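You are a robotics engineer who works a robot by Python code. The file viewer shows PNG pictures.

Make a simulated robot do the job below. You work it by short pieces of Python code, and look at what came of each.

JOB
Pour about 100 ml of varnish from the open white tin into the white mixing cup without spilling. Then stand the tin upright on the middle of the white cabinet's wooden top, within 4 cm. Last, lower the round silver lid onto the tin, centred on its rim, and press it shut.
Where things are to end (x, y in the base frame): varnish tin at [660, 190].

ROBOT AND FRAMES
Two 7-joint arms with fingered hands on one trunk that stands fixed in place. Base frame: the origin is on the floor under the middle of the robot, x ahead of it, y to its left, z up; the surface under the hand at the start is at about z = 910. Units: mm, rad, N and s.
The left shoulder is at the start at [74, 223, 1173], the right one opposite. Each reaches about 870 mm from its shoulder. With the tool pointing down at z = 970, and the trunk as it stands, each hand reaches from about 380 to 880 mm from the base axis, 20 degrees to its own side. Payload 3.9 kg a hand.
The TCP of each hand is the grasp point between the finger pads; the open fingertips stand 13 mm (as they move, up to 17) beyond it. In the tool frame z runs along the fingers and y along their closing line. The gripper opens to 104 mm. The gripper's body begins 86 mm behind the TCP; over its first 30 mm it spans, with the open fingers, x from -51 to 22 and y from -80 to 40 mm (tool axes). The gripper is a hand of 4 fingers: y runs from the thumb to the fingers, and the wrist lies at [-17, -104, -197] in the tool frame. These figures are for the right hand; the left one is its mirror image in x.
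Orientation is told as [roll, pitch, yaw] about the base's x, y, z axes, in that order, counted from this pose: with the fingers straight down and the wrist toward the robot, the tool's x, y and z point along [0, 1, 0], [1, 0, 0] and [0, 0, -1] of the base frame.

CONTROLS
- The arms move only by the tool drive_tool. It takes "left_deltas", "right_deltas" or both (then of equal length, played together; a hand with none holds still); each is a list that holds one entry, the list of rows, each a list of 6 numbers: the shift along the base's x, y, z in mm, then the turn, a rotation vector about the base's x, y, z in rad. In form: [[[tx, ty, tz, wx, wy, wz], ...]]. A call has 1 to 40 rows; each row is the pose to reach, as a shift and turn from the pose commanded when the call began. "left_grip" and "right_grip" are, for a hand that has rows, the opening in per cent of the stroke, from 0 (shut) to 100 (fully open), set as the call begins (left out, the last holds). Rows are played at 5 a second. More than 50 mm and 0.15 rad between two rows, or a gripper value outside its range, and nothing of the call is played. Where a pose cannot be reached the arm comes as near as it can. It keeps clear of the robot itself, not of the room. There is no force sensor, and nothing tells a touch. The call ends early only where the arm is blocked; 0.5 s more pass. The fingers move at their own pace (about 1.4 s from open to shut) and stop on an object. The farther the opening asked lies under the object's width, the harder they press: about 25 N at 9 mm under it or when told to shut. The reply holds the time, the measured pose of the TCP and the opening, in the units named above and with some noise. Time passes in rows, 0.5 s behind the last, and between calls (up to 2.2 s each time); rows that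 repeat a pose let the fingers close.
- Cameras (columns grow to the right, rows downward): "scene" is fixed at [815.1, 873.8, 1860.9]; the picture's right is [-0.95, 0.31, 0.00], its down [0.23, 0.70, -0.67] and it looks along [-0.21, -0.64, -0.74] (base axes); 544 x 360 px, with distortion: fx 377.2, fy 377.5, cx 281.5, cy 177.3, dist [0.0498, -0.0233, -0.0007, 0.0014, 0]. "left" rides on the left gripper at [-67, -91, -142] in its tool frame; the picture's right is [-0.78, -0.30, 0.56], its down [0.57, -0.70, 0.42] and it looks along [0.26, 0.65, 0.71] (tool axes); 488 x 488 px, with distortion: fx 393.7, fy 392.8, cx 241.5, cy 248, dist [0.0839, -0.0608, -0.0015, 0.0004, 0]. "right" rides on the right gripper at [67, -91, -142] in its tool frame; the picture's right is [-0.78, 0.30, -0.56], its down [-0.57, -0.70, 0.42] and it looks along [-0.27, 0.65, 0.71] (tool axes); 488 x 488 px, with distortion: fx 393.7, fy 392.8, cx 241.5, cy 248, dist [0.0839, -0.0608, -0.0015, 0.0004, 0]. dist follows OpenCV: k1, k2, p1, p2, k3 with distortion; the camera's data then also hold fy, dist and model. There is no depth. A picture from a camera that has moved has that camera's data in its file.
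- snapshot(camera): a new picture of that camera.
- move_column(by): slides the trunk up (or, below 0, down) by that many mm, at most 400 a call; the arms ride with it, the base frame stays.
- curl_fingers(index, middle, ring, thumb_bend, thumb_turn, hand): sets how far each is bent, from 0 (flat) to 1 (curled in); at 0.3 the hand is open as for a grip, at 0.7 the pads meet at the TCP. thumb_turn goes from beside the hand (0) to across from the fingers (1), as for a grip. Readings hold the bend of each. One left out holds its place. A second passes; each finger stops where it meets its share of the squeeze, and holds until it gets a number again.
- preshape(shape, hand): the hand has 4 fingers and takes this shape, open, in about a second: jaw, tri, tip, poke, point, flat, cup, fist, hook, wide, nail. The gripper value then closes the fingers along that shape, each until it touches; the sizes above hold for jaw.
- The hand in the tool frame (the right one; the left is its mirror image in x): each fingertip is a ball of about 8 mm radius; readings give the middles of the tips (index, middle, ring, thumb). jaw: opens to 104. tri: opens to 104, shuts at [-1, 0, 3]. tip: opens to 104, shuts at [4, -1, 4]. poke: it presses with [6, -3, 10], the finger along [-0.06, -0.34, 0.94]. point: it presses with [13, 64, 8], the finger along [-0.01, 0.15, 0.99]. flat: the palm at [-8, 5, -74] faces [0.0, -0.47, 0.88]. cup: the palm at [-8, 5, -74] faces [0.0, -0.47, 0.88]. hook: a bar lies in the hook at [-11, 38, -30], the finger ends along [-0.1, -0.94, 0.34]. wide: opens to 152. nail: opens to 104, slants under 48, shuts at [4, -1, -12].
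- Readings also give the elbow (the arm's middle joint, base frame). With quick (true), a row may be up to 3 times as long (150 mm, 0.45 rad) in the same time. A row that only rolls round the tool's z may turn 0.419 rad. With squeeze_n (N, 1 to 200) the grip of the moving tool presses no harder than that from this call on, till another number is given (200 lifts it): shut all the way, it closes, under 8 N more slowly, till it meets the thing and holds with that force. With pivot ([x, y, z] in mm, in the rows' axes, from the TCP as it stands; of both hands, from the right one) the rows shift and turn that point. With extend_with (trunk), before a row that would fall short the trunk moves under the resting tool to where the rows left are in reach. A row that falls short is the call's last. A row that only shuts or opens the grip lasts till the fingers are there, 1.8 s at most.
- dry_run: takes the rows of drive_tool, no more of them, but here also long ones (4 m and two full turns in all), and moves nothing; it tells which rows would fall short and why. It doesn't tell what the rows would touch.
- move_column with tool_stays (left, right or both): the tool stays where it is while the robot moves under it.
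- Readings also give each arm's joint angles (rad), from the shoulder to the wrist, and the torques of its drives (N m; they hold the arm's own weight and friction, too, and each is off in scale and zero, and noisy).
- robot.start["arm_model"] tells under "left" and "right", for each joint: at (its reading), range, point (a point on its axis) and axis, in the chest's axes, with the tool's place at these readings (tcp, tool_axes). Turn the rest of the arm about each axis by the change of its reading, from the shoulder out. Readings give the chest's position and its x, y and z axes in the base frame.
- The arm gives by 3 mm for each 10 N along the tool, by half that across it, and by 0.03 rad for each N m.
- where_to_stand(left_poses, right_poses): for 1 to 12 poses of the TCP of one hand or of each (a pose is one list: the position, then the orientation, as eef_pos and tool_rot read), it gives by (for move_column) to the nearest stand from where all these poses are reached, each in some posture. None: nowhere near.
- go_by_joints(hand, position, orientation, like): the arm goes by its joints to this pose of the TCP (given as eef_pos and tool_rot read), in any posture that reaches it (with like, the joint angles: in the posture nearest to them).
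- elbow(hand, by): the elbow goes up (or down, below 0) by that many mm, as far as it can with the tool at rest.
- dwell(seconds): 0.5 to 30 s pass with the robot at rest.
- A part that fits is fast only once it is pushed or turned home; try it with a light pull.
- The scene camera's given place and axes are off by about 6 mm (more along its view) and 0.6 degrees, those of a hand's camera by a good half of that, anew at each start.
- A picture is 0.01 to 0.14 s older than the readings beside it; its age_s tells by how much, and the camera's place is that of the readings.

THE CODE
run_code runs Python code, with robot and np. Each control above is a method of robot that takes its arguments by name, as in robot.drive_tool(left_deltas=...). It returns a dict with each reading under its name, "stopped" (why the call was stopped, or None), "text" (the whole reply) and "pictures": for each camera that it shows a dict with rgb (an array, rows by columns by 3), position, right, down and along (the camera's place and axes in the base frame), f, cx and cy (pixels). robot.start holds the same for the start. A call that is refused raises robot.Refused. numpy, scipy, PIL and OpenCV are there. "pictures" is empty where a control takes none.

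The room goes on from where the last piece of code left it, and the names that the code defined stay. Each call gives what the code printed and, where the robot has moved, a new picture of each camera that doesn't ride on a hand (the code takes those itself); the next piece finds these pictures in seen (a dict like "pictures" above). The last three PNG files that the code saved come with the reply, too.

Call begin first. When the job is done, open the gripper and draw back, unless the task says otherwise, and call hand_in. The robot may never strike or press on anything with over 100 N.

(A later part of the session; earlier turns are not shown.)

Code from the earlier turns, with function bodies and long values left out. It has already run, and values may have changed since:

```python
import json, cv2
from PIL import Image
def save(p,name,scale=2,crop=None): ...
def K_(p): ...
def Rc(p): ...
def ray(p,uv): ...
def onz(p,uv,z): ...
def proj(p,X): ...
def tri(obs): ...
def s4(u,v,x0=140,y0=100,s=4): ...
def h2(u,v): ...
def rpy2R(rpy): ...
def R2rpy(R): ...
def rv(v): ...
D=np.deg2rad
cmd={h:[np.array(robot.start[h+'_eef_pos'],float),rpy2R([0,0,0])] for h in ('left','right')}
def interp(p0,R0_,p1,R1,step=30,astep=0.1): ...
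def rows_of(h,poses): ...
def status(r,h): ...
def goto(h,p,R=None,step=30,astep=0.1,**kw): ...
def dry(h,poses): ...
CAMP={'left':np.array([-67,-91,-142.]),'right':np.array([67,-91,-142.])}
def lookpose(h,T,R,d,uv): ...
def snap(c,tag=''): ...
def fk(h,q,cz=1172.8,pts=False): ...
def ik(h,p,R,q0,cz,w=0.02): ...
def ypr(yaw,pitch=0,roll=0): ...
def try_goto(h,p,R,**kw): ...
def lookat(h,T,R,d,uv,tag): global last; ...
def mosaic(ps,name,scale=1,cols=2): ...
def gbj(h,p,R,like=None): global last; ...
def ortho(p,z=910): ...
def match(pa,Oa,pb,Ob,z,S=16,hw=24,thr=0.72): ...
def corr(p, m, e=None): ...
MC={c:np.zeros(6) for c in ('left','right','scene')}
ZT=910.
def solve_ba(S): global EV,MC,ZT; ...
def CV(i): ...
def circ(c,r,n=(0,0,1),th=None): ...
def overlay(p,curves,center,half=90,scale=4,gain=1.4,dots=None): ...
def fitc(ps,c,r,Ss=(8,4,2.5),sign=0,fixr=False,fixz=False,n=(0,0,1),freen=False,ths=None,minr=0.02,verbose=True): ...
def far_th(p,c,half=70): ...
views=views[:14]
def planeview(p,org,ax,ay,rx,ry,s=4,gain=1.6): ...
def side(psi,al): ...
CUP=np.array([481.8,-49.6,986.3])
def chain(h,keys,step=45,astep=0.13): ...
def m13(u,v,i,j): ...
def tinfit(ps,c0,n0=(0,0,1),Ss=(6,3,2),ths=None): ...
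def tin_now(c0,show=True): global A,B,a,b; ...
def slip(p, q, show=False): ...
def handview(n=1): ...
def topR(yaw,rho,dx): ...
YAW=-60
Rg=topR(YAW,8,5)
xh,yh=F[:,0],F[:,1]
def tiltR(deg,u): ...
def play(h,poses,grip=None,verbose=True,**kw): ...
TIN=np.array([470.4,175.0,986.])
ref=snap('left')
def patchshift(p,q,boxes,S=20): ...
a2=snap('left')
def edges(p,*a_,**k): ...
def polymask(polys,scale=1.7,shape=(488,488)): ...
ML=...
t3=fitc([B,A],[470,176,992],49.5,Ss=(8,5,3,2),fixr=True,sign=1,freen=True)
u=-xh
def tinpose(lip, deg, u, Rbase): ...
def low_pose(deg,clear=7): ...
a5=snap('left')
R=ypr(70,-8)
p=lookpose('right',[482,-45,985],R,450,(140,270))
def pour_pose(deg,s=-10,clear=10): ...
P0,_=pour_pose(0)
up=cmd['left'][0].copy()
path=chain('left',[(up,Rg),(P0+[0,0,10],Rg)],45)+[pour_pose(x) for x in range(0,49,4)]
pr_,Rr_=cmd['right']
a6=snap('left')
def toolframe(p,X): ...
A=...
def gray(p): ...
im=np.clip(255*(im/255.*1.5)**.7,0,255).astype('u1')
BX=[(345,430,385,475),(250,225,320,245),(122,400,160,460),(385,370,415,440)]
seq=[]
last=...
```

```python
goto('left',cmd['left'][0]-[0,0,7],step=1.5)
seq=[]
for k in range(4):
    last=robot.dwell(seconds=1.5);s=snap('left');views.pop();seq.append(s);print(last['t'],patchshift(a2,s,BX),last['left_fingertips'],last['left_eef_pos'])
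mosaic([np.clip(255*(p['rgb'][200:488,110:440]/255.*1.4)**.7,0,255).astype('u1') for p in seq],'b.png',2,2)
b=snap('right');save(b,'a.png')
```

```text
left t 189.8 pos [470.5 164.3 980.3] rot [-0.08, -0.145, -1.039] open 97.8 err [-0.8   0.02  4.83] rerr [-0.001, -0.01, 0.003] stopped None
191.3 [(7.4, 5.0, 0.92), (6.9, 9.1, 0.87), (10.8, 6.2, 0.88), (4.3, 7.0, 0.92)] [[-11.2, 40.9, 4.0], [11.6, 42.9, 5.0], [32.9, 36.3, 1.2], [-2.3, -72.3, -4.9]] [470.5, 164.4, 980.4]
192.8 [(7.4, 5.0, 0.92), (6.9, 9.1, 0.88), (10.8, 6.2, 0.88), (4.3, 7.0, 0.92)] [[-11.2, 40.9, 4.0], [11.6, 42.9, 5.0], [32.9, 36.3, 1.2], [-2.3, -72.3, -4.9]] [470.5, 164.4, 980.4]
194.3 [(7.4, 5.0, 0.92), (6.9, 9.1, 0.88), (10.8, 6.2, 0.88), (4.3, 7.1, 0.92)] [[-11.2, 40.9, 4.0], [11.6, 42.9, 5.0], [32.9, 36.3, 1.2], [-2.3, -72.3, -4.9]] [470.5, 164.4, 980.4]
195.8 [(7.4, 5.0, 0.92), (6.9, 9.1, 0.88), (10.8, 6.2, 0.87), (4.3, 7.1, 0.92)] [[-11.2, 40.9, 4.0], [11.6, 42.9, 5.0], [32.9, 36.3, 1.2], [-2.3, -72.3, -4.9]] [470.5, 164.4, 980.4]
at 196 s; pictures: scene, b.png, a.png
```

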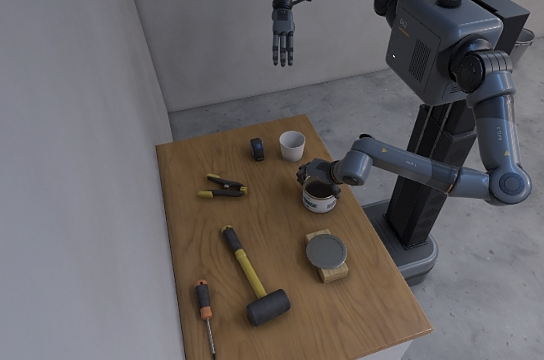

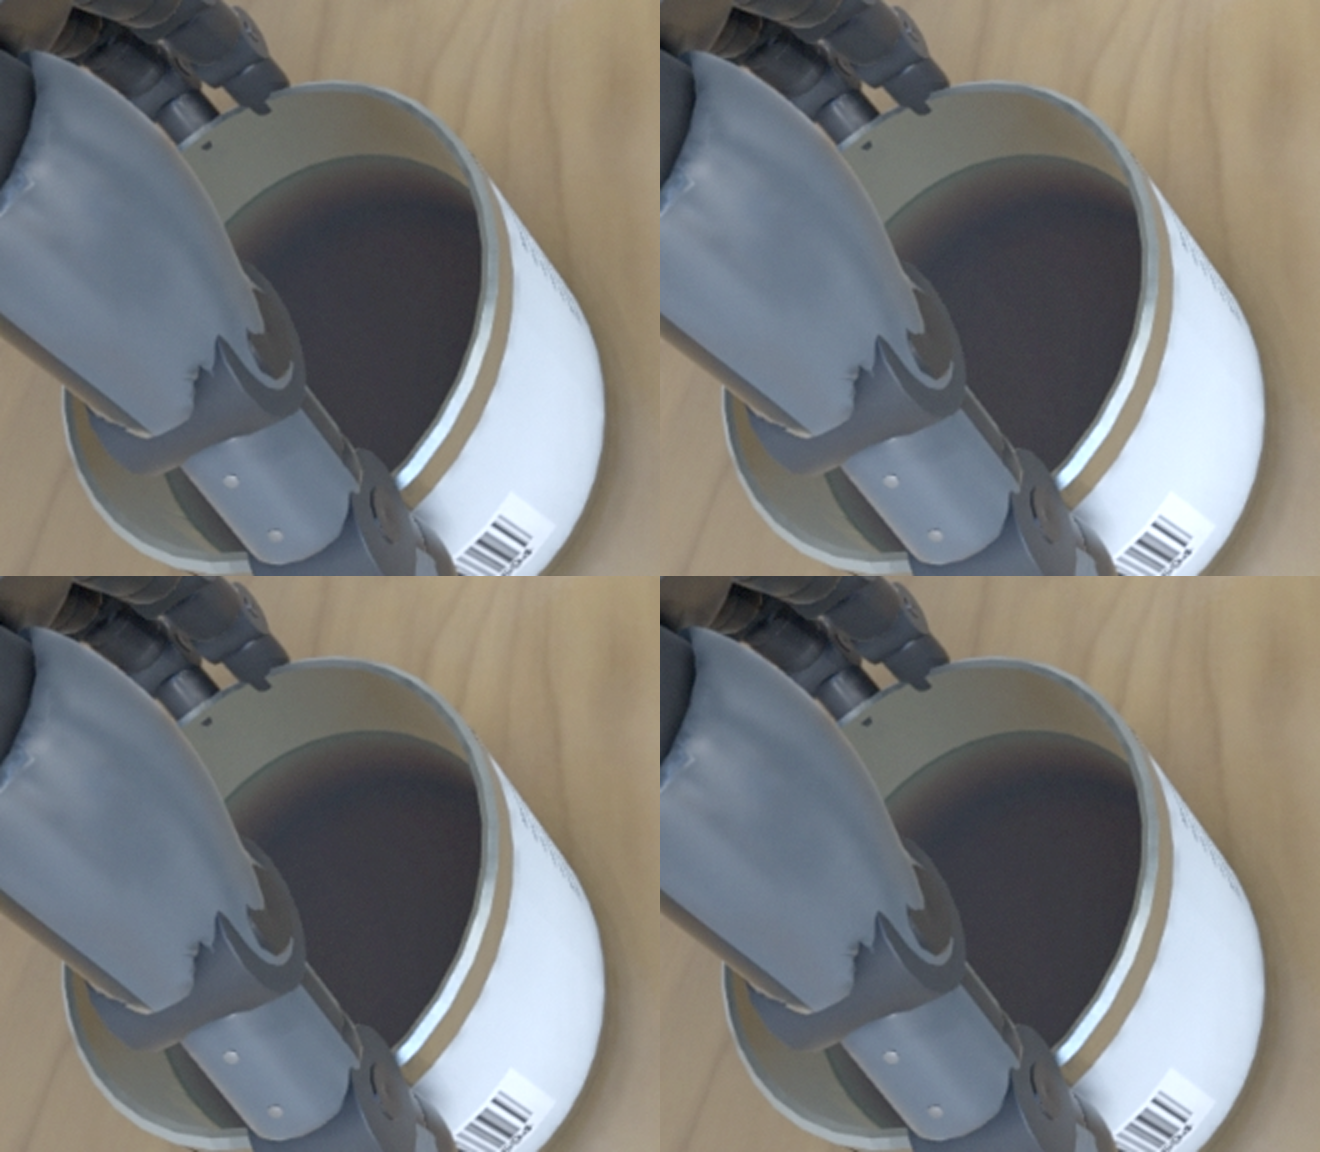

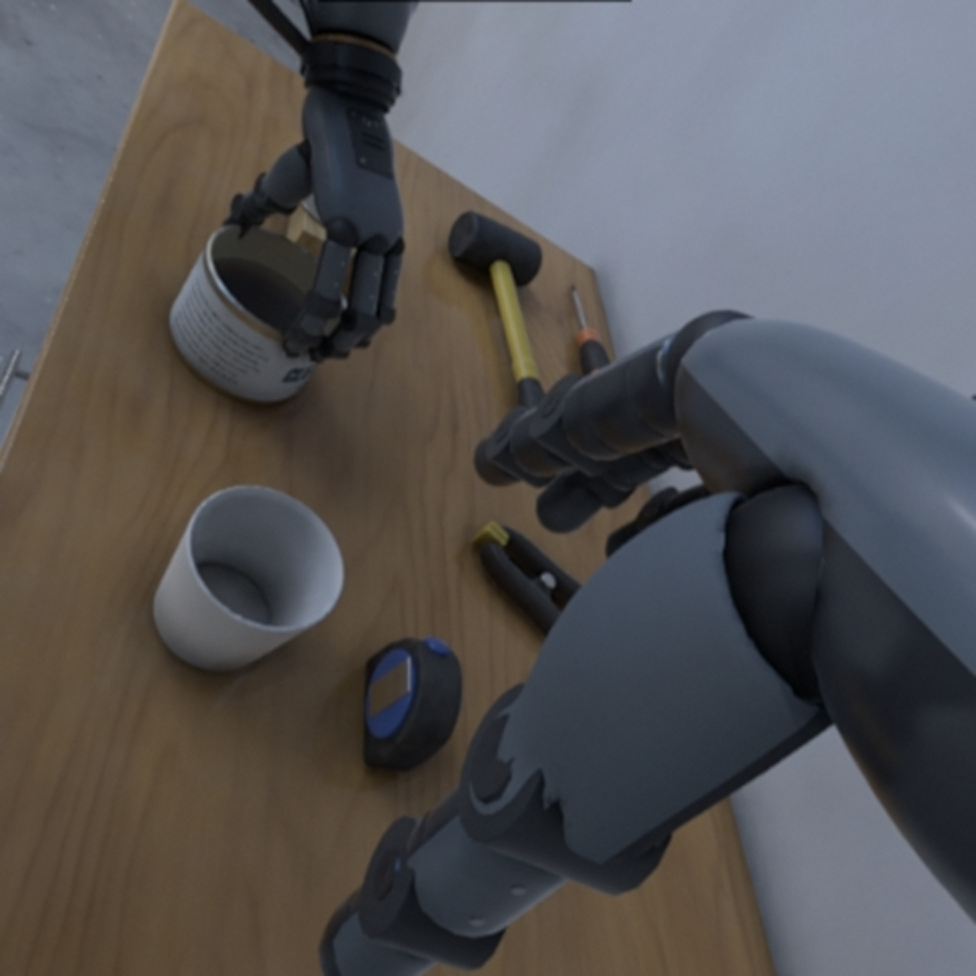

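```python
goto('left',cmd['left'][0]+[0,0,4],step=2)
lv_=[v for v in views if v['cam']=='left'][-9:]
mosaic([np.clip(255*(p['rgb'][200:488,110:440]/255.*1.4)**.7,0,255).astype('u1') for p in lv_],'b.png',1.7,3)
print([np.round(R2rpy(p['R']),2) for p in lv_])
```

```text
left t 196.4 pos [470.8 164.8 980.8] rot [-0.081, -0.142, -1.04] open 97.8 err [-0.5   0.52  1.33] rerr [0.002, -0.007, 0.002] stopped None
[array([-0.08, -0.14, -1.04]), array([-0.09, -0.14, -1.04]), array([-0.09, -0.14, -1.04]), array([ 0.05, -0.14, -1.06]), array([ 0.18, -0.14, -1.07]), array([ 0.3 , -0.14, -1.09]), array([ 0.3 , -0.14, -1.09]), array([-0.09, -0.14, -1.04]), array([-0.09, -0.14, -1.04])]
at 196 s; pictures: scene, b.png
```

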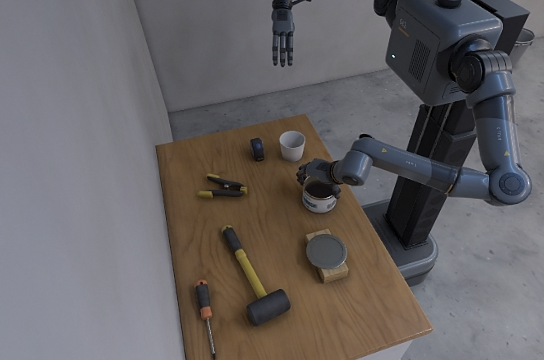

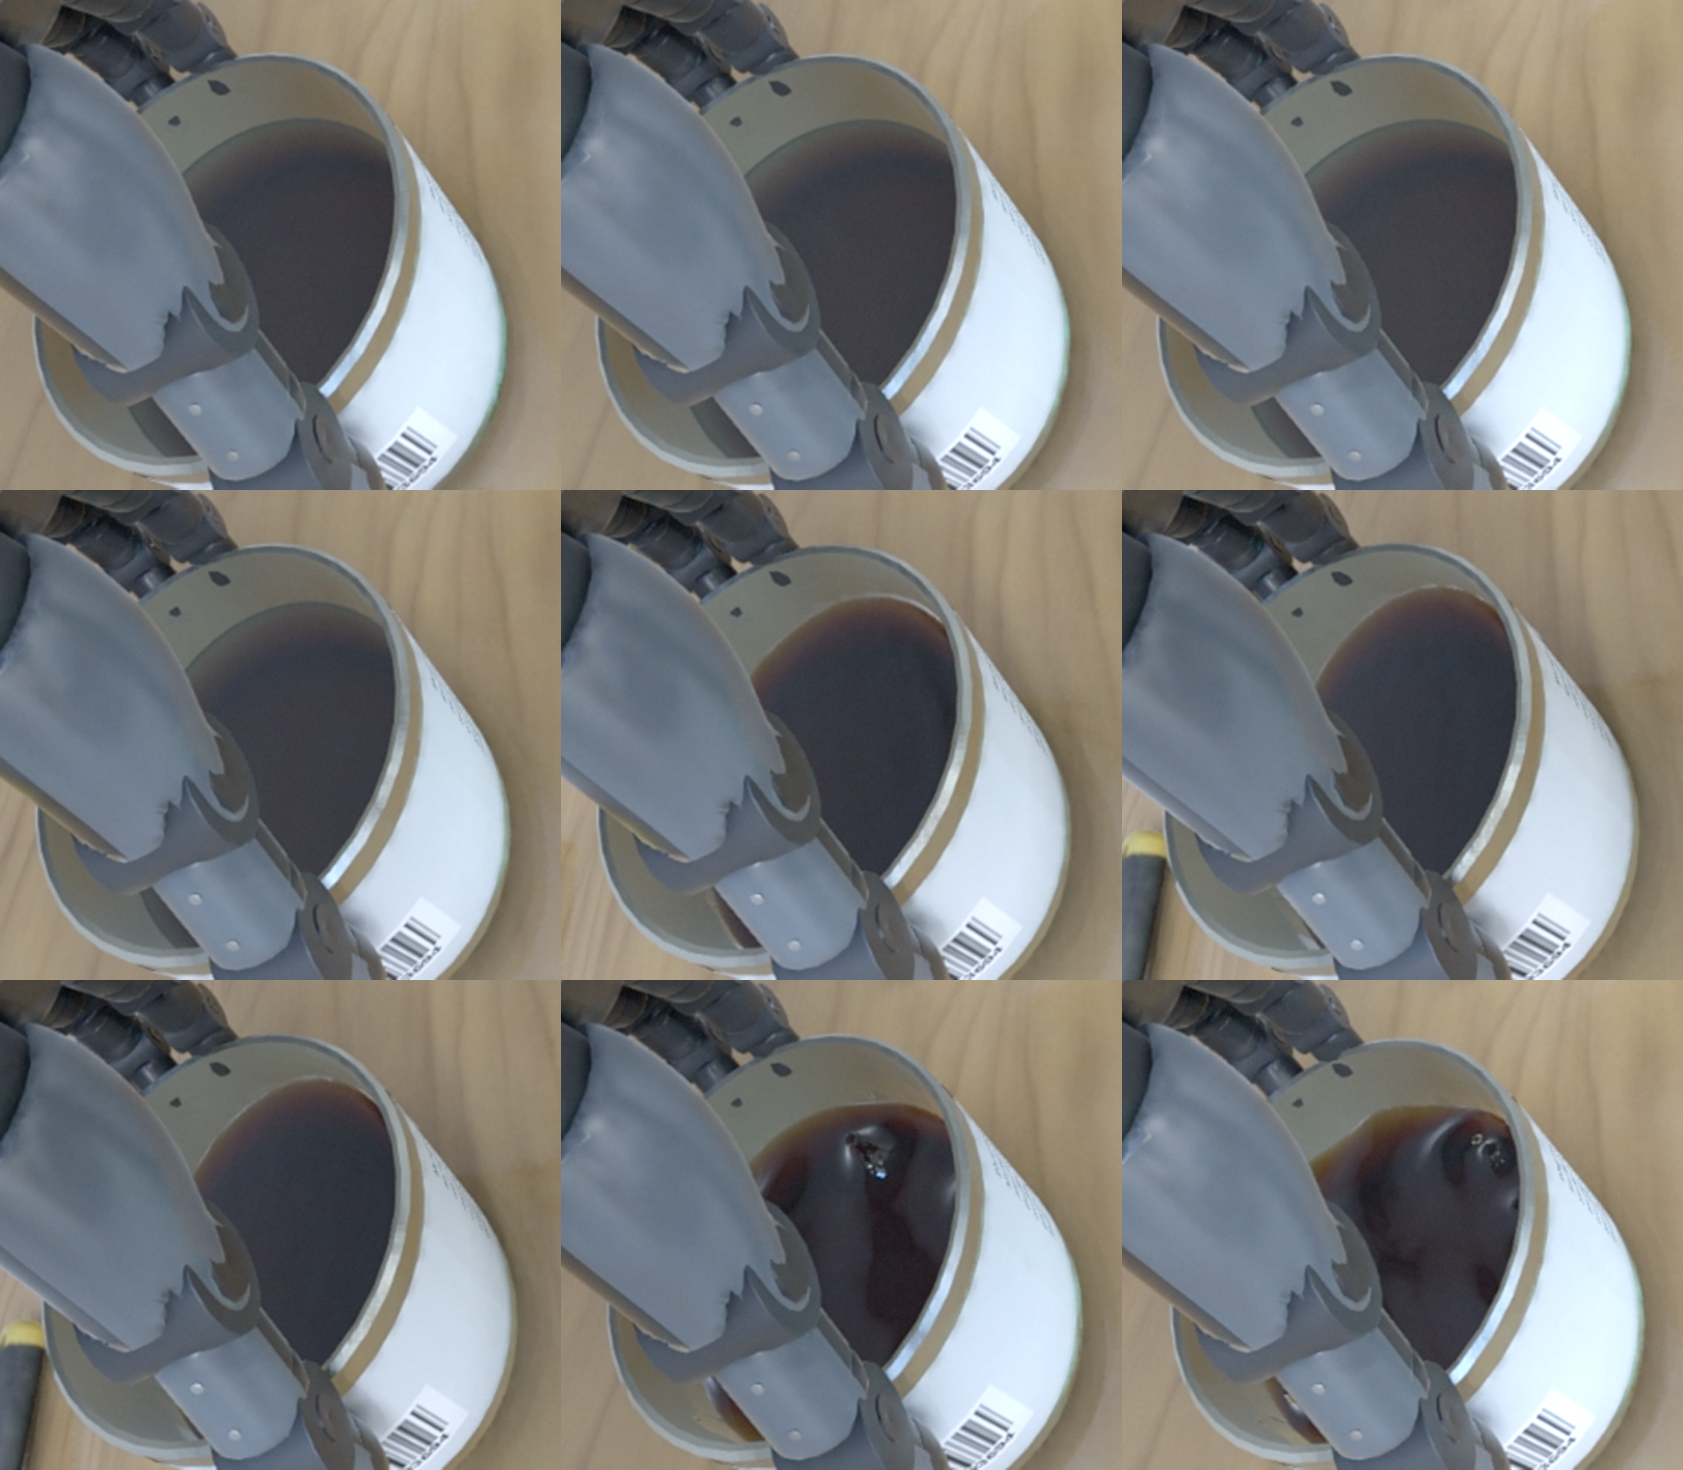

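```python
last=robot.curl_fingers(index=0.25,middle=0.25,ring=0.25,hand='left')
goto('left',cmd['left'][0]-3*yh,step=2)
last=robot.preshape(shape='wide',hand='left')
goto('left',cmd['left'][0]+[0,0,60],step=20)
r=play('left',[tuple(cmd['left'])]*3,grip=81);print(r['left_fingertips'],r['left_bend'])
a=snap('left');b=snap('right');A=CV(a);B=CV(b)
l_=fitc([B,A],[468,177,956.4],49.45,Ss=(8,5,3,2),sign=1,fixr=True,fixz=True,ths=[far_th(B,TIN,70),far_th(A,TIN,70)])
l2=fitc([B,A],l_[:3],49.45,Ss=(3,2),sign=1,fixr=True,ths=[far_th(B,TIN,70),far_th(A,TIN,70)])
c=np.r_[l2[:2],986]
mosaic([overlay(p,[circ(c,49.5),circ(l2[:3],49.45),circ(c,52.9)],c-[0,0,20],h,450/h) for p,h in((A,150),(B,90))],'a.png')
```

```text
left t 198.4 pos [470.3 168.4 980.1] rot [-0.087, -0.139, -1.04] open 122.2 err [0.5  1.52 0.63] rerr [0.001, -0.001, 0.001] stopped None
left t 200.5 pos [ 469.4  166.8 1040.5] rot [-0.085, -0.139, -1.04] open 151.0 err [-0.4  -0.08  1.03] rerr [0.002, -0.002, 0.001] stopped None
left t 202.1 pos [ 470.6  167.9 1038.4] rot [-0.087, -0.139, -1.04] open 123.2 err [ 0.8   1.02 -1.07] rerr [0.001, -0.001, 0.001] stopped None
[[-12.7, 68.5, -3.2], [11.3, 69.1, -1.2], [35.8, 69.4, -5.1], [-0.2, -69.1, -2.7]] [0.26, 0.25, 0.24, 0.0, 0.97]
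circle [470.14 176.15 956.4   49.45] tilt deg [0. 0.] n 89 mad 0.56
circle [470.01 176.35 956.29  49.45] tilt deg [0. 0.] n 89 mad 0.5
at 202 s; pictures: scene, a.png
```

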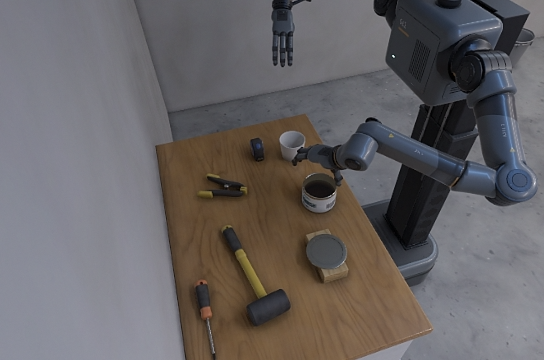

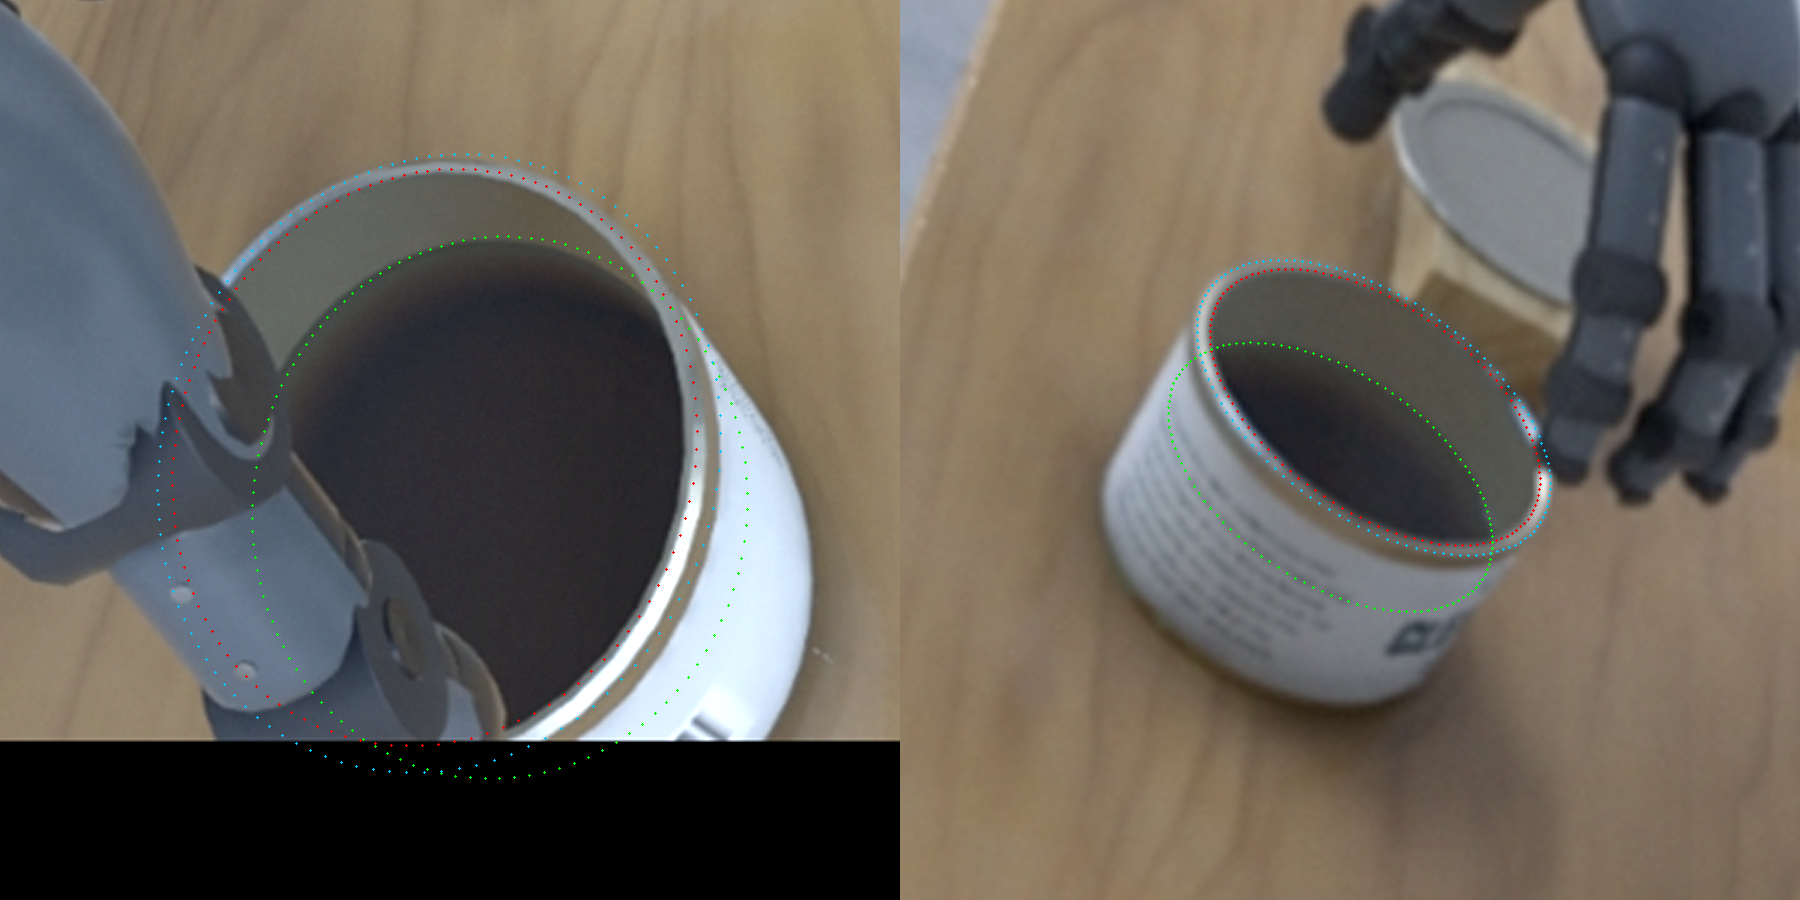

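```python
lA=fitc([A],l2[:3]*[1,1,0]+[0,0,956.4],49.45,Ss=(5,3,2),sign=1,fixr=True,fixz=True,ths=[far_th(A,TIN,80)-0.3])
lB=fitc([B],l2[:3]*[1,1,0]+[0,0,956.4],49.45,Ss=(5,3,2),sign=1,fixr=True,fixz=True,ths=[far_th(B,TIN,70)])
print(A['tcp'],cmd['left'][0])
save(a,'a.png',6,(360,330,488,488))
uv=proj(A,c-[0,0,20]);g=onz(A,(uv[0]-150+822/3,uv[1]-150+655/3),ZT);print(g)
mosaic([overlay(p,[],g,30,10) for p in (A,B,CV(a2),corr(seq[-1],MC['left']),CV(3),CV(5))],'b.png',1,3)
```

```text
circle [472.78 177.11 956.4   49.45] tilt deg [0. 0.] n 47 mad 0.14
circle [469.61 176.18 956.4   49.45] tilt deg [0. 0.] n 60 mad 0.51
[ 470.6  167.9 1038.4] [ 469.8   166.88 1039.47]
[418.8  191.69 910.75]
at 202 s; pictures: a.png, b.png
```

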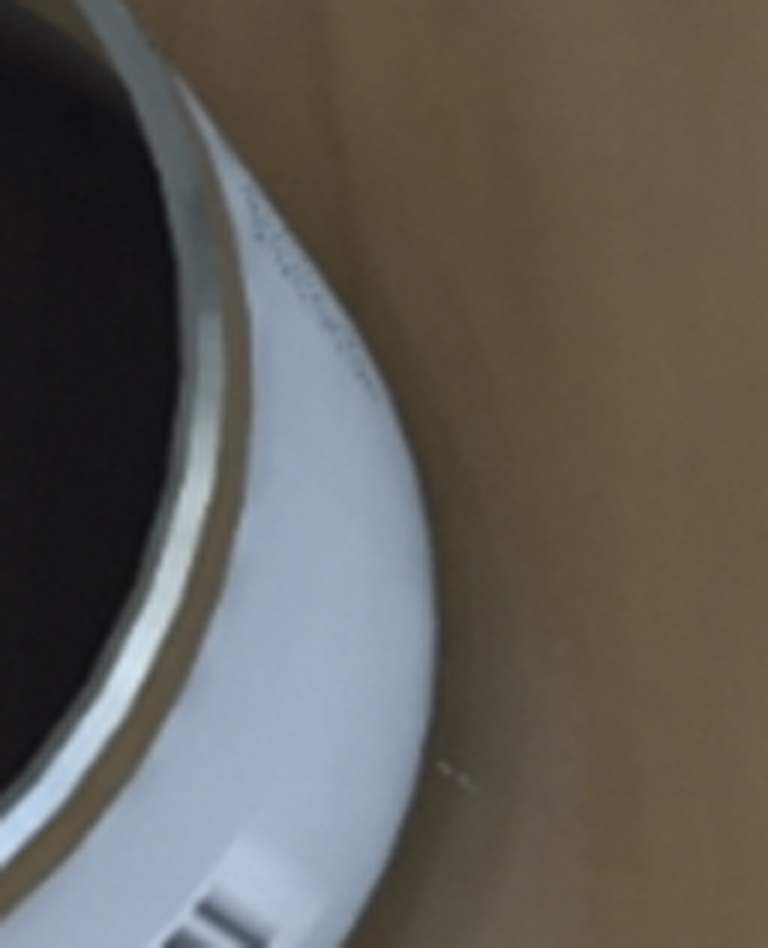

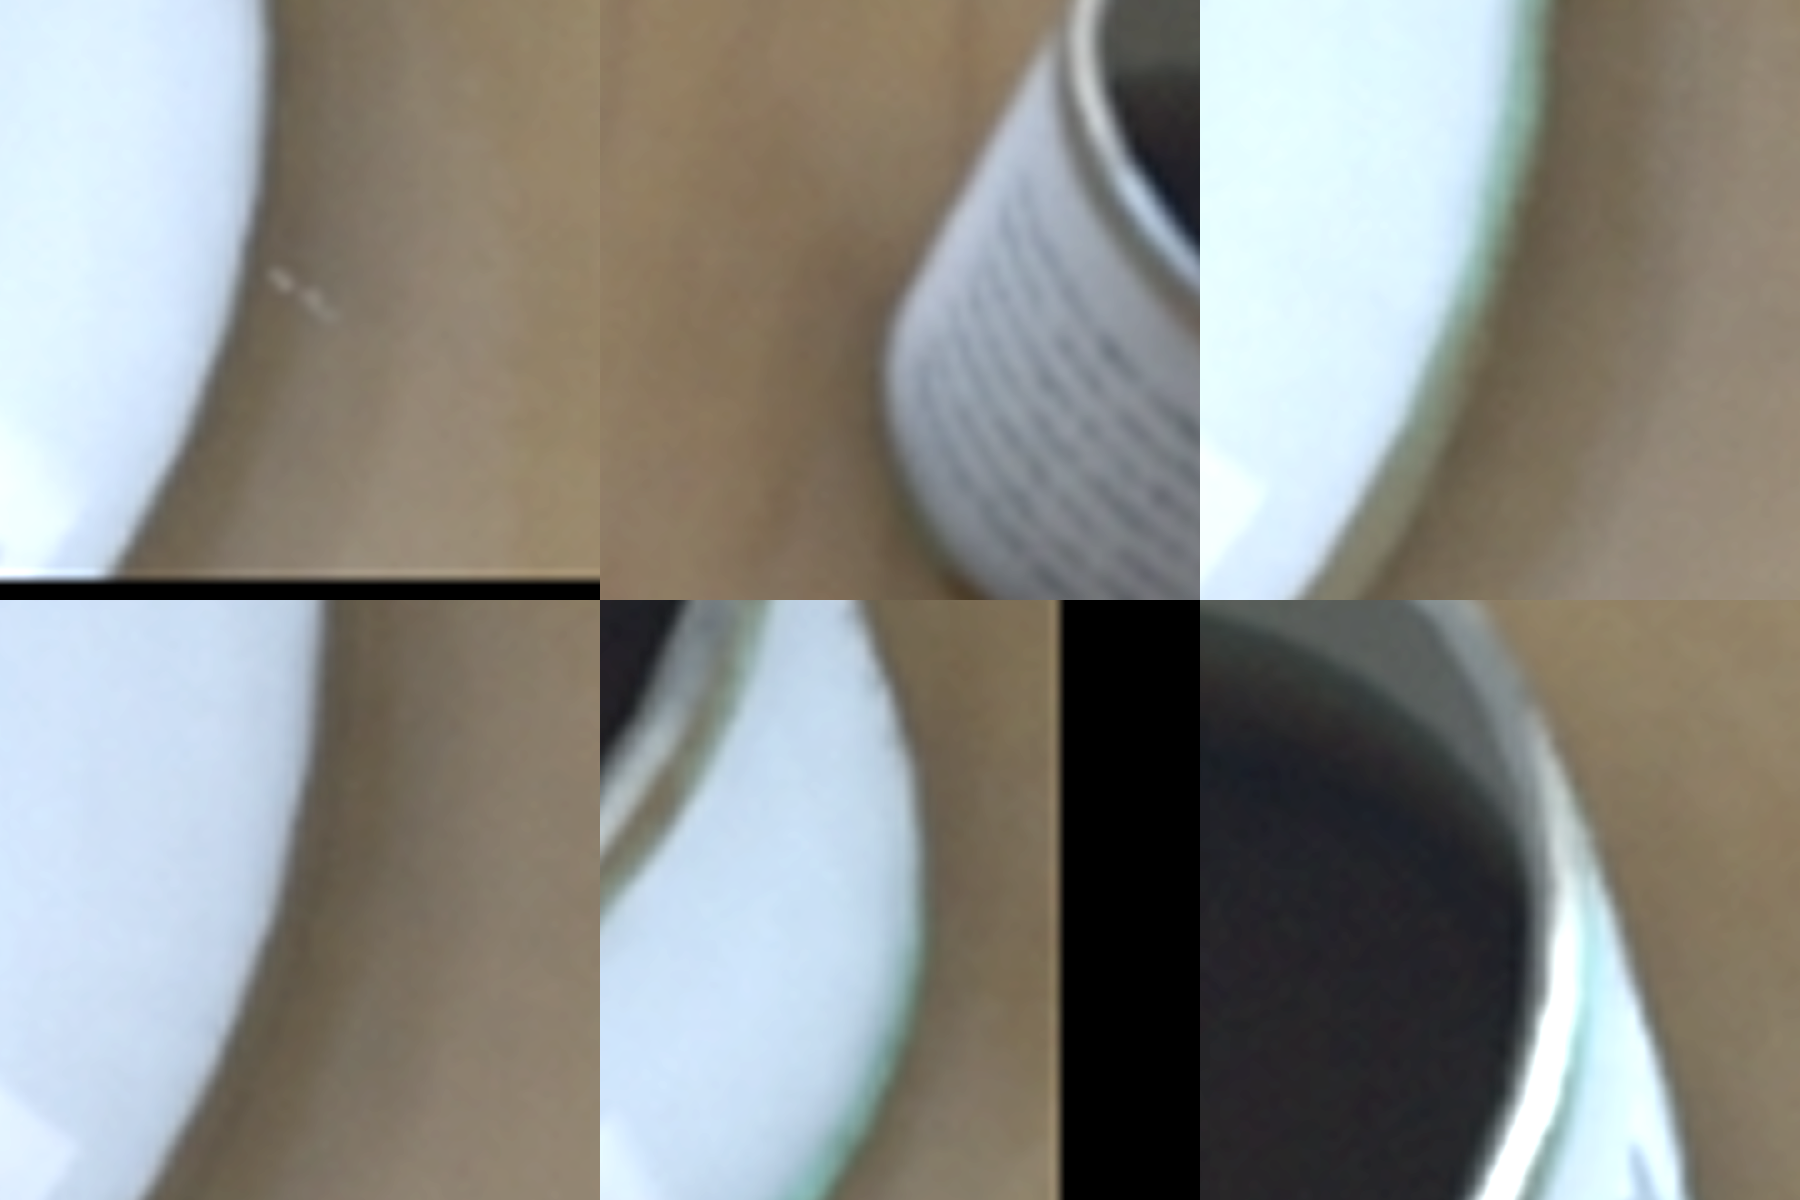

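```python
TIN=np.array([472.3,177.0,986.])
Rg=topR(YAW,8.5,6)
Pth=np.r_[TIN[:2],986-23.5]-5.0*xh-59.8*yh
Pg=Pth-Rg@np.array([-0.5,-69.8,-4.2]);print(Pg)
goto('left',Pg-6*yh+[0,0,35],Rg,step=20)
goto('left',Pg-6*yh,step=8)
goto('left',Pg,step=2)
last=robot.curl_fingers(index=0.6,middle=0.6,ring=0.62,hand='left')
last=robot.dwell(seconds=1.5);print(last['left_fingertips'],last['left_bend'],last['left_opening']);status(last,'left')
pt=np.array(last['left_eef_pos']);Rt=rpy2R(last['left_tool_rot']);print([pt+Rt@f for f in last['left_fingertips']])
ref=snap('left');b0=snap('right');pt0,Rt0=pt,Rt
A=CV(ref);A['mask']=ML
lA=fitc([A],[471,178,956.4],49.45,Ss=(6,3,2),sign=1,fixr=True,fixz=True,ths=[far_th(A,TIN,110)-0.5])
c=np.r_[lA[:2],986]
mosaic([overlay(p,[circ(c,49.5),circ(lA[:3],49.45),circ(c,52.9),circ(c-[0,0,75],51)],c-[0,0,20],h,450/h) for p,h in((A,180),(CV(b0),90))],'a.png')
```

```text
[473.42 166.27 968.63]
left t 202.9 pos [ 469.9  169.7 1004.5] rot [-0.105, -0.145, -1.037] open 124.0 err [-0.52 -1.76  0.87] rerr [0.003, 0.001, 0.002] stopped None
left t 204.3 pos [470.5 170.4 968. ] rot [-0.104, -0.145, -1.037] open 124.0 err [ 0.08 -1.06 -0.63] rerr [0.004, 0.0, 0.003] stopped None
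left t 205.3 pos [473.4 166.7 969.5] rot [-0.104, -0.145, -1.037] open 124.0 err [-0.02  0.43  0.87] rerr [0.004, 0.0, 0.003] stopped None
[[-11.5, 46.0, 4.3], [11.0, 46.8, 3.5], [32.8, 38.2, 0.9], [-1.5, -69.5, -4.2]] [0.4, 0.4, 0.46, 0.0, 0.96] 101.9
left t 208.0 pos [472.6 166.  968.3] rot [-0.103, -0.149, -1.038] open 101.9 err [-0.82 -0.27 -0.33] rerr [0.001, -0.003, 0.002] stopped None
[array([485.71, 120.38, 972.07]), array([505.57, 130.92, 970.69]), array([520.13, 149.44, 969.75]), array([436.45, 225.22, 962.27])]
circle [470.79 176.07 956.4   49.45] tilt deg [0. 0.] n 26 mad 0.01
at 208 s; pictures: scene, a.png
```

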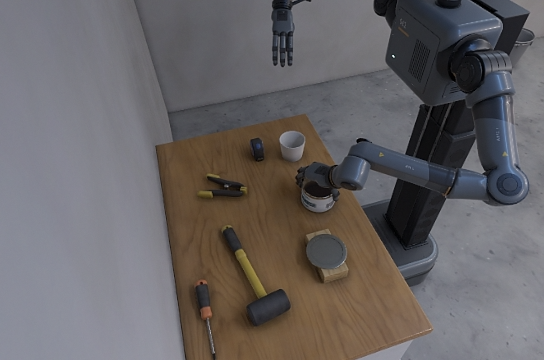

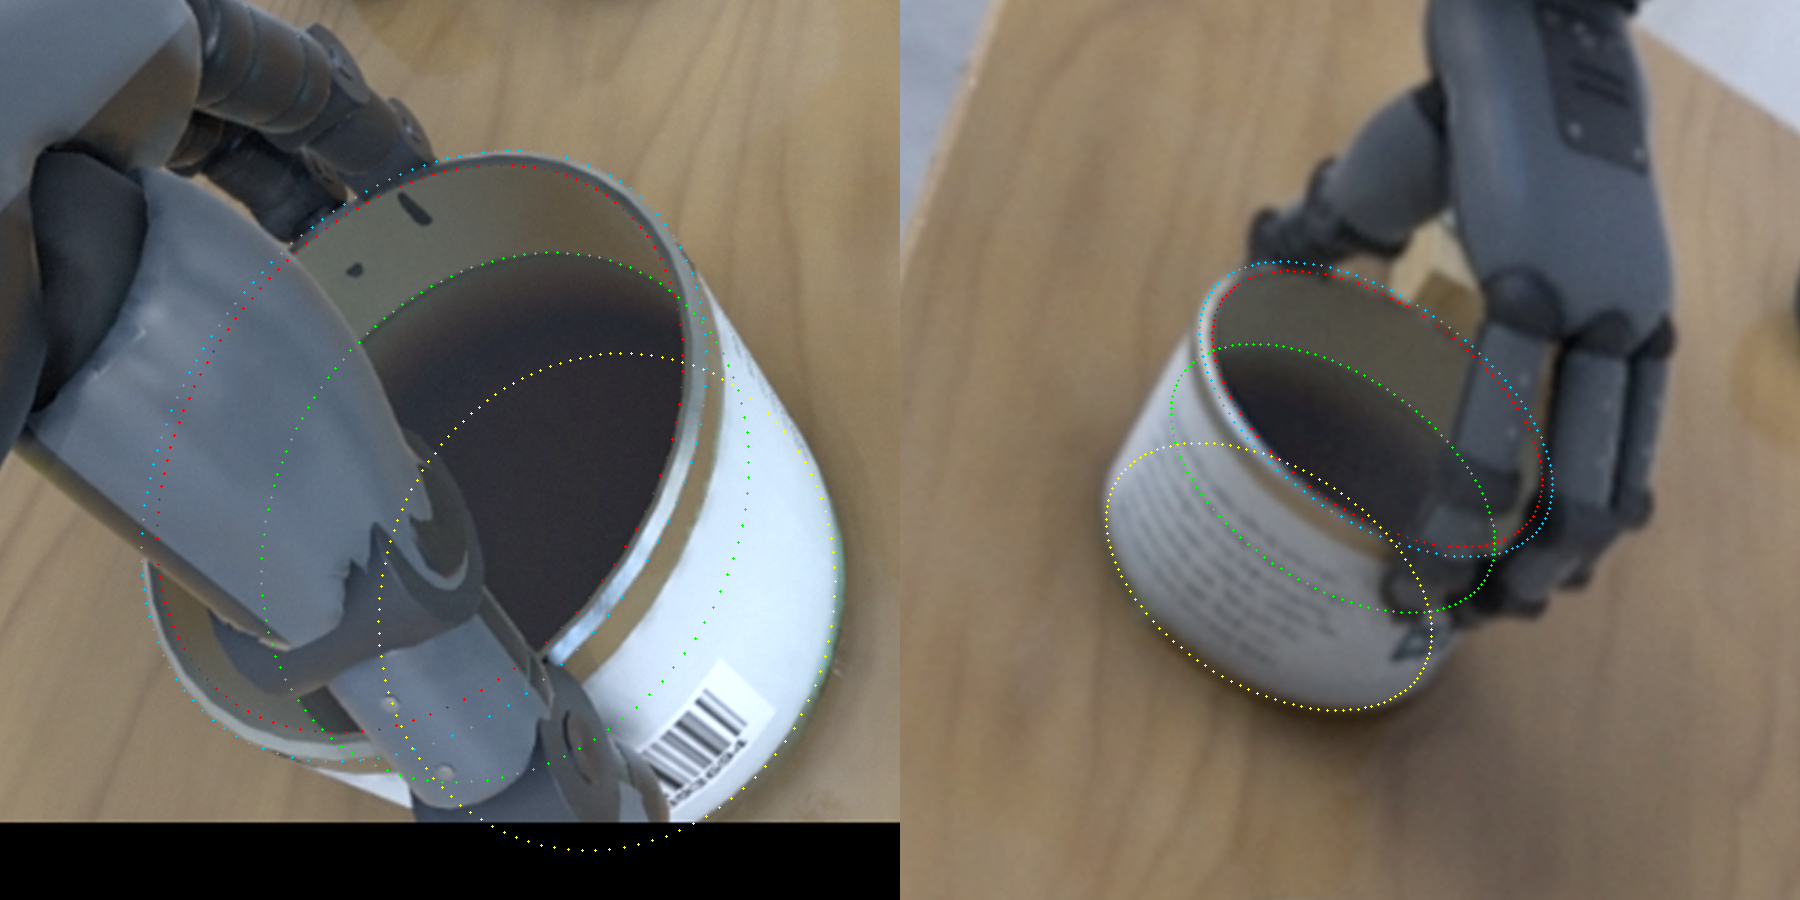

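```python
C_t=Rt0.T@(c-pt0);print(C_t,Rt0.T@[0,0,1])
def smooth(p0,p1,R,n):
    s=np.linspace(0,1,n+1)[1:];s=s**3*(10-15*s+6*s*s)
    return [(p0+(np.array(p1)-p0)*k,R) for k in s]
BX=[(345,415,385,465),(250,215,320,240),(118,390,160,450),(385,370,415,440)]
play('left',smooth(cmd['left'][0],cmd['left'][0]+[0,0,10],Rg,7))
seq=[]
for k in range(3):
    s=snap('left');views.pop();seq.append(s);print(last['t'],patchshift(ref,s,BX),last['left_fingertips']);last=robot.dwell(seconds=1.5)
def enh(p): return np.clip(255*(p['rgb'][180:488,110:488]/255.*1.4)**.7,0,255).astype('u1')
mosaic([enh(p) for p in [ref]+seq],'b.png',2,2)
```

```text
[  1.59  -6.86 -19.19] [-0.1   0.15 -0.98]
left t 209.5 pos [474.7 168.4 979.4] rot [-0.105, -0.146, -1.037] open 101.7 err [1.28 2.13 0.77] rerr [0.002, 0.0, 0.002] stopped None
209.5 [(1.0, 0.9, 0.99), (1.1, 0.8, 0.97), (0.9, 1.1, 0.97), (1.2, 1.6, 0.96)] [[-11.5, 46.0, 4.3], [11.0, 46.8, 3.5], [32.8, 38.2, 0.9], [-1.5, -69.5, -4.2]]
211.0 [(1.3, 0.7, 0.97), (1.2, 0.8, 0.97), (1.0, 1.0, 0.98), (1.7, -0.1, 0.96)] [[-11.5, 46.0, 4.3], [11.0, 46.8, 3.5], [32.8, 38.2, 0.9], [-1.5, -69.5, -4.2]]
212.5 [(1.3, 0.7, 0.97), (1.2, 0.8, 0.97), (1.0, 1.0, 0.97), (0.8, -1.0, 0.92)] [[-11.5, 46.0, 4.3], [11.0, 46.8, 3.5], [32.8, 38.2, 0.9], [-1.5, -69.5, -4.2]]
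at 214 s; pictures: scene, b.png
```

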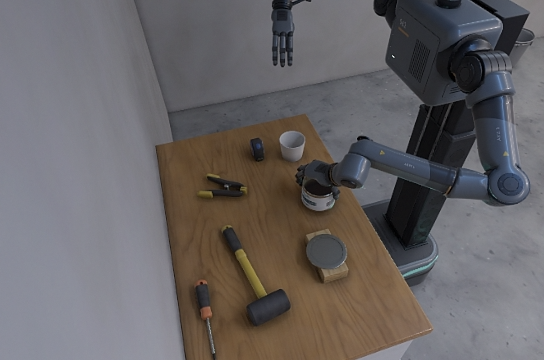

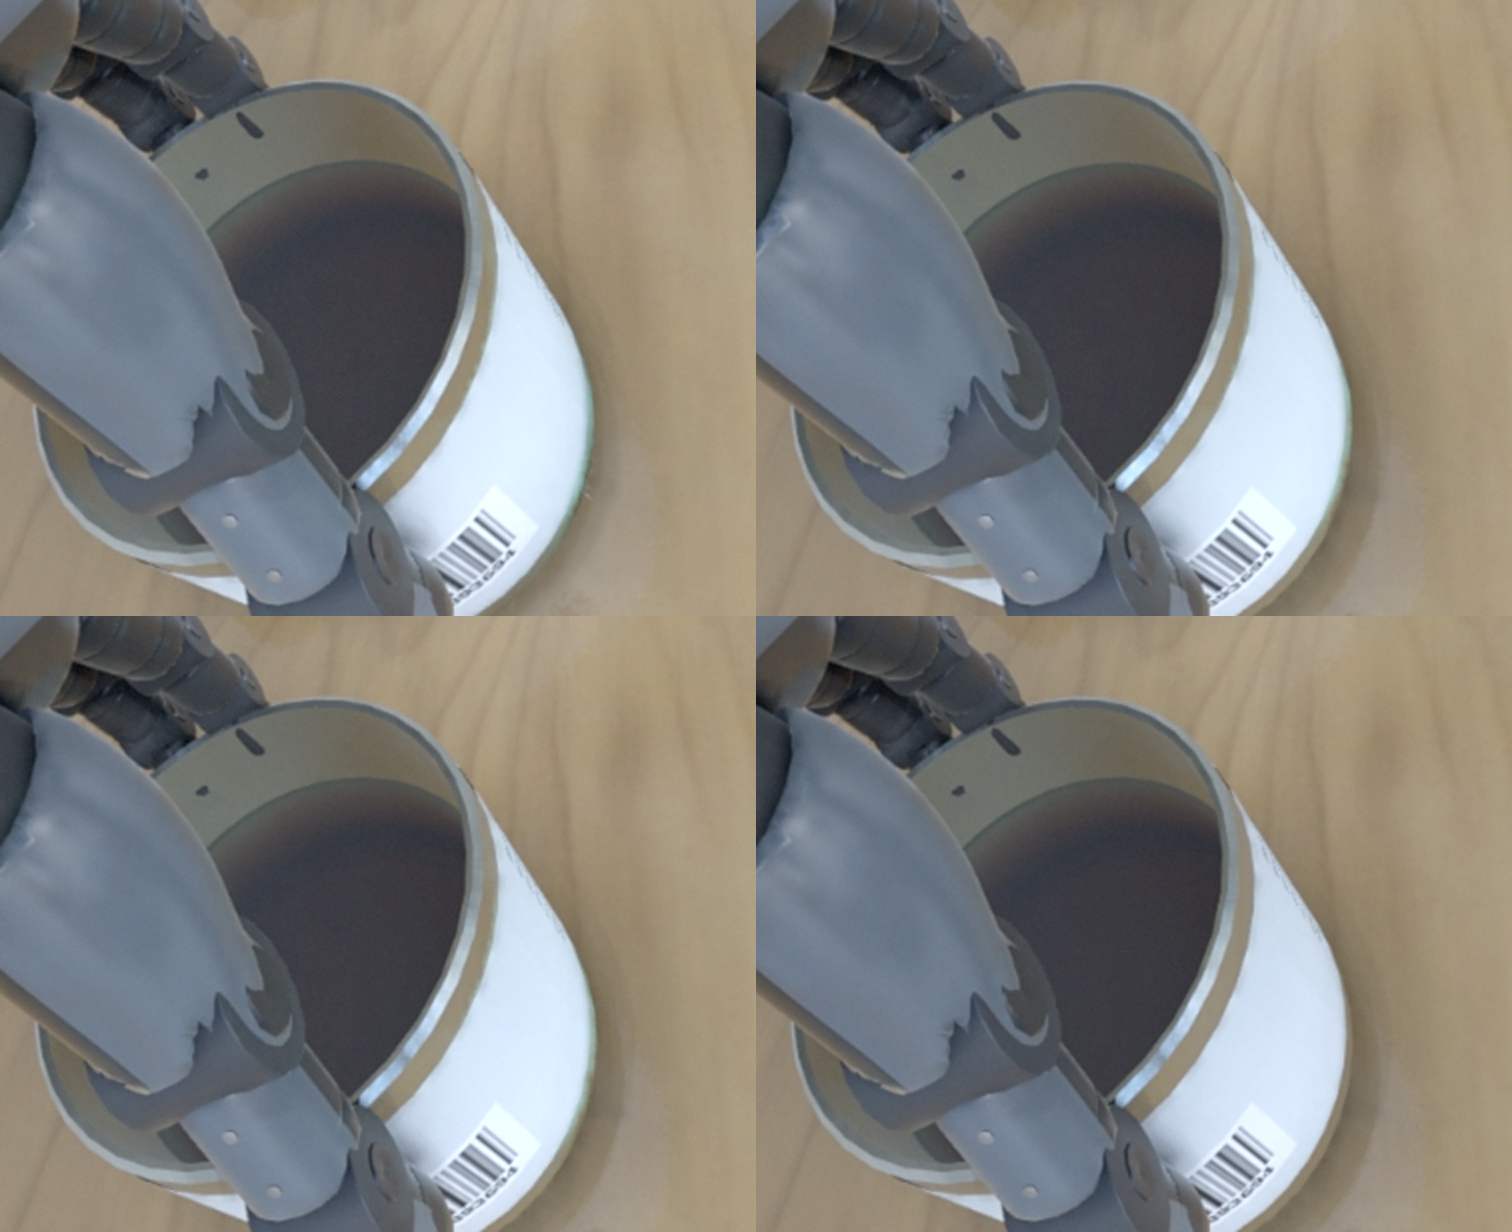

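```python
P0,_=pour_pose(0,-8,16);print(P0)
up=cmd['left'][0].copy();up[2]=P0[2]
path=smooth(cmd['left'][0],up,Rg,14)+smooth(up,P0,Rg,24)
t=robot.dry_run(left_deltas=[rows_of('left',path[::2]+[pour_pose(x,-8) for x in range(0,49,4)])])['text'];print(t)
assert 'every row' in t
play('left',path);print(last['left_joint angles'])
last=robot.dwell(seconds=1)
a=snap('left');b=snap('right');print(patchshift(ref,a,BX))
def tin_world(p=None):
    pt=np.array(last['left_eef_pos']);Rt=rpy2R(last['left_tool_rot']);return pt+Rt@C_t,Rt@(Rg.T@[0,0,1.])
def show(a,b,name='a.png',extra=[]):
    c,n=tin_world()
    cur=[circ(c,52.9,n),circ(CUP,45.5),circ(c-75*n,51,n)]+extra
    mosaic([overlay(CV(a),cur,onz(CV(a),(300,300),950),188,450/188),overlay(CV(b),cur,CUP+[10,10,25],100,4.5)],name)
show(a,b)
```

```text
[ 534.64  -30.19 1059.6 ]
every row is in reach
left fingertips at the last pose, as now bent (base frame): [[546.0, -76.0, 1064.0], [561.0, -69.0, 1079.0], [570.0, -54.0, 1095.0], [500.0, 31.0, 1064.0]]
left t 221.9 pos [ 535.5  -30.2 1059.3] rot [-0.107, -0.146, -1.037] open 101.2 err [ 0.86 -0.01 -0.3 ] rerr [0.001, 0.002, 0.002] stopped None
[0.654, 0.627, -0.737, 1.969, 1.014, -1.096, 0.077]
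[(1.2, 1.2, 0.96), (0.3, 1.2, 0.91), (1.8, 2.3, 0.83), (1.2, -2.1, 0.7)]
at 223 s; pictures: scene, a.png
```

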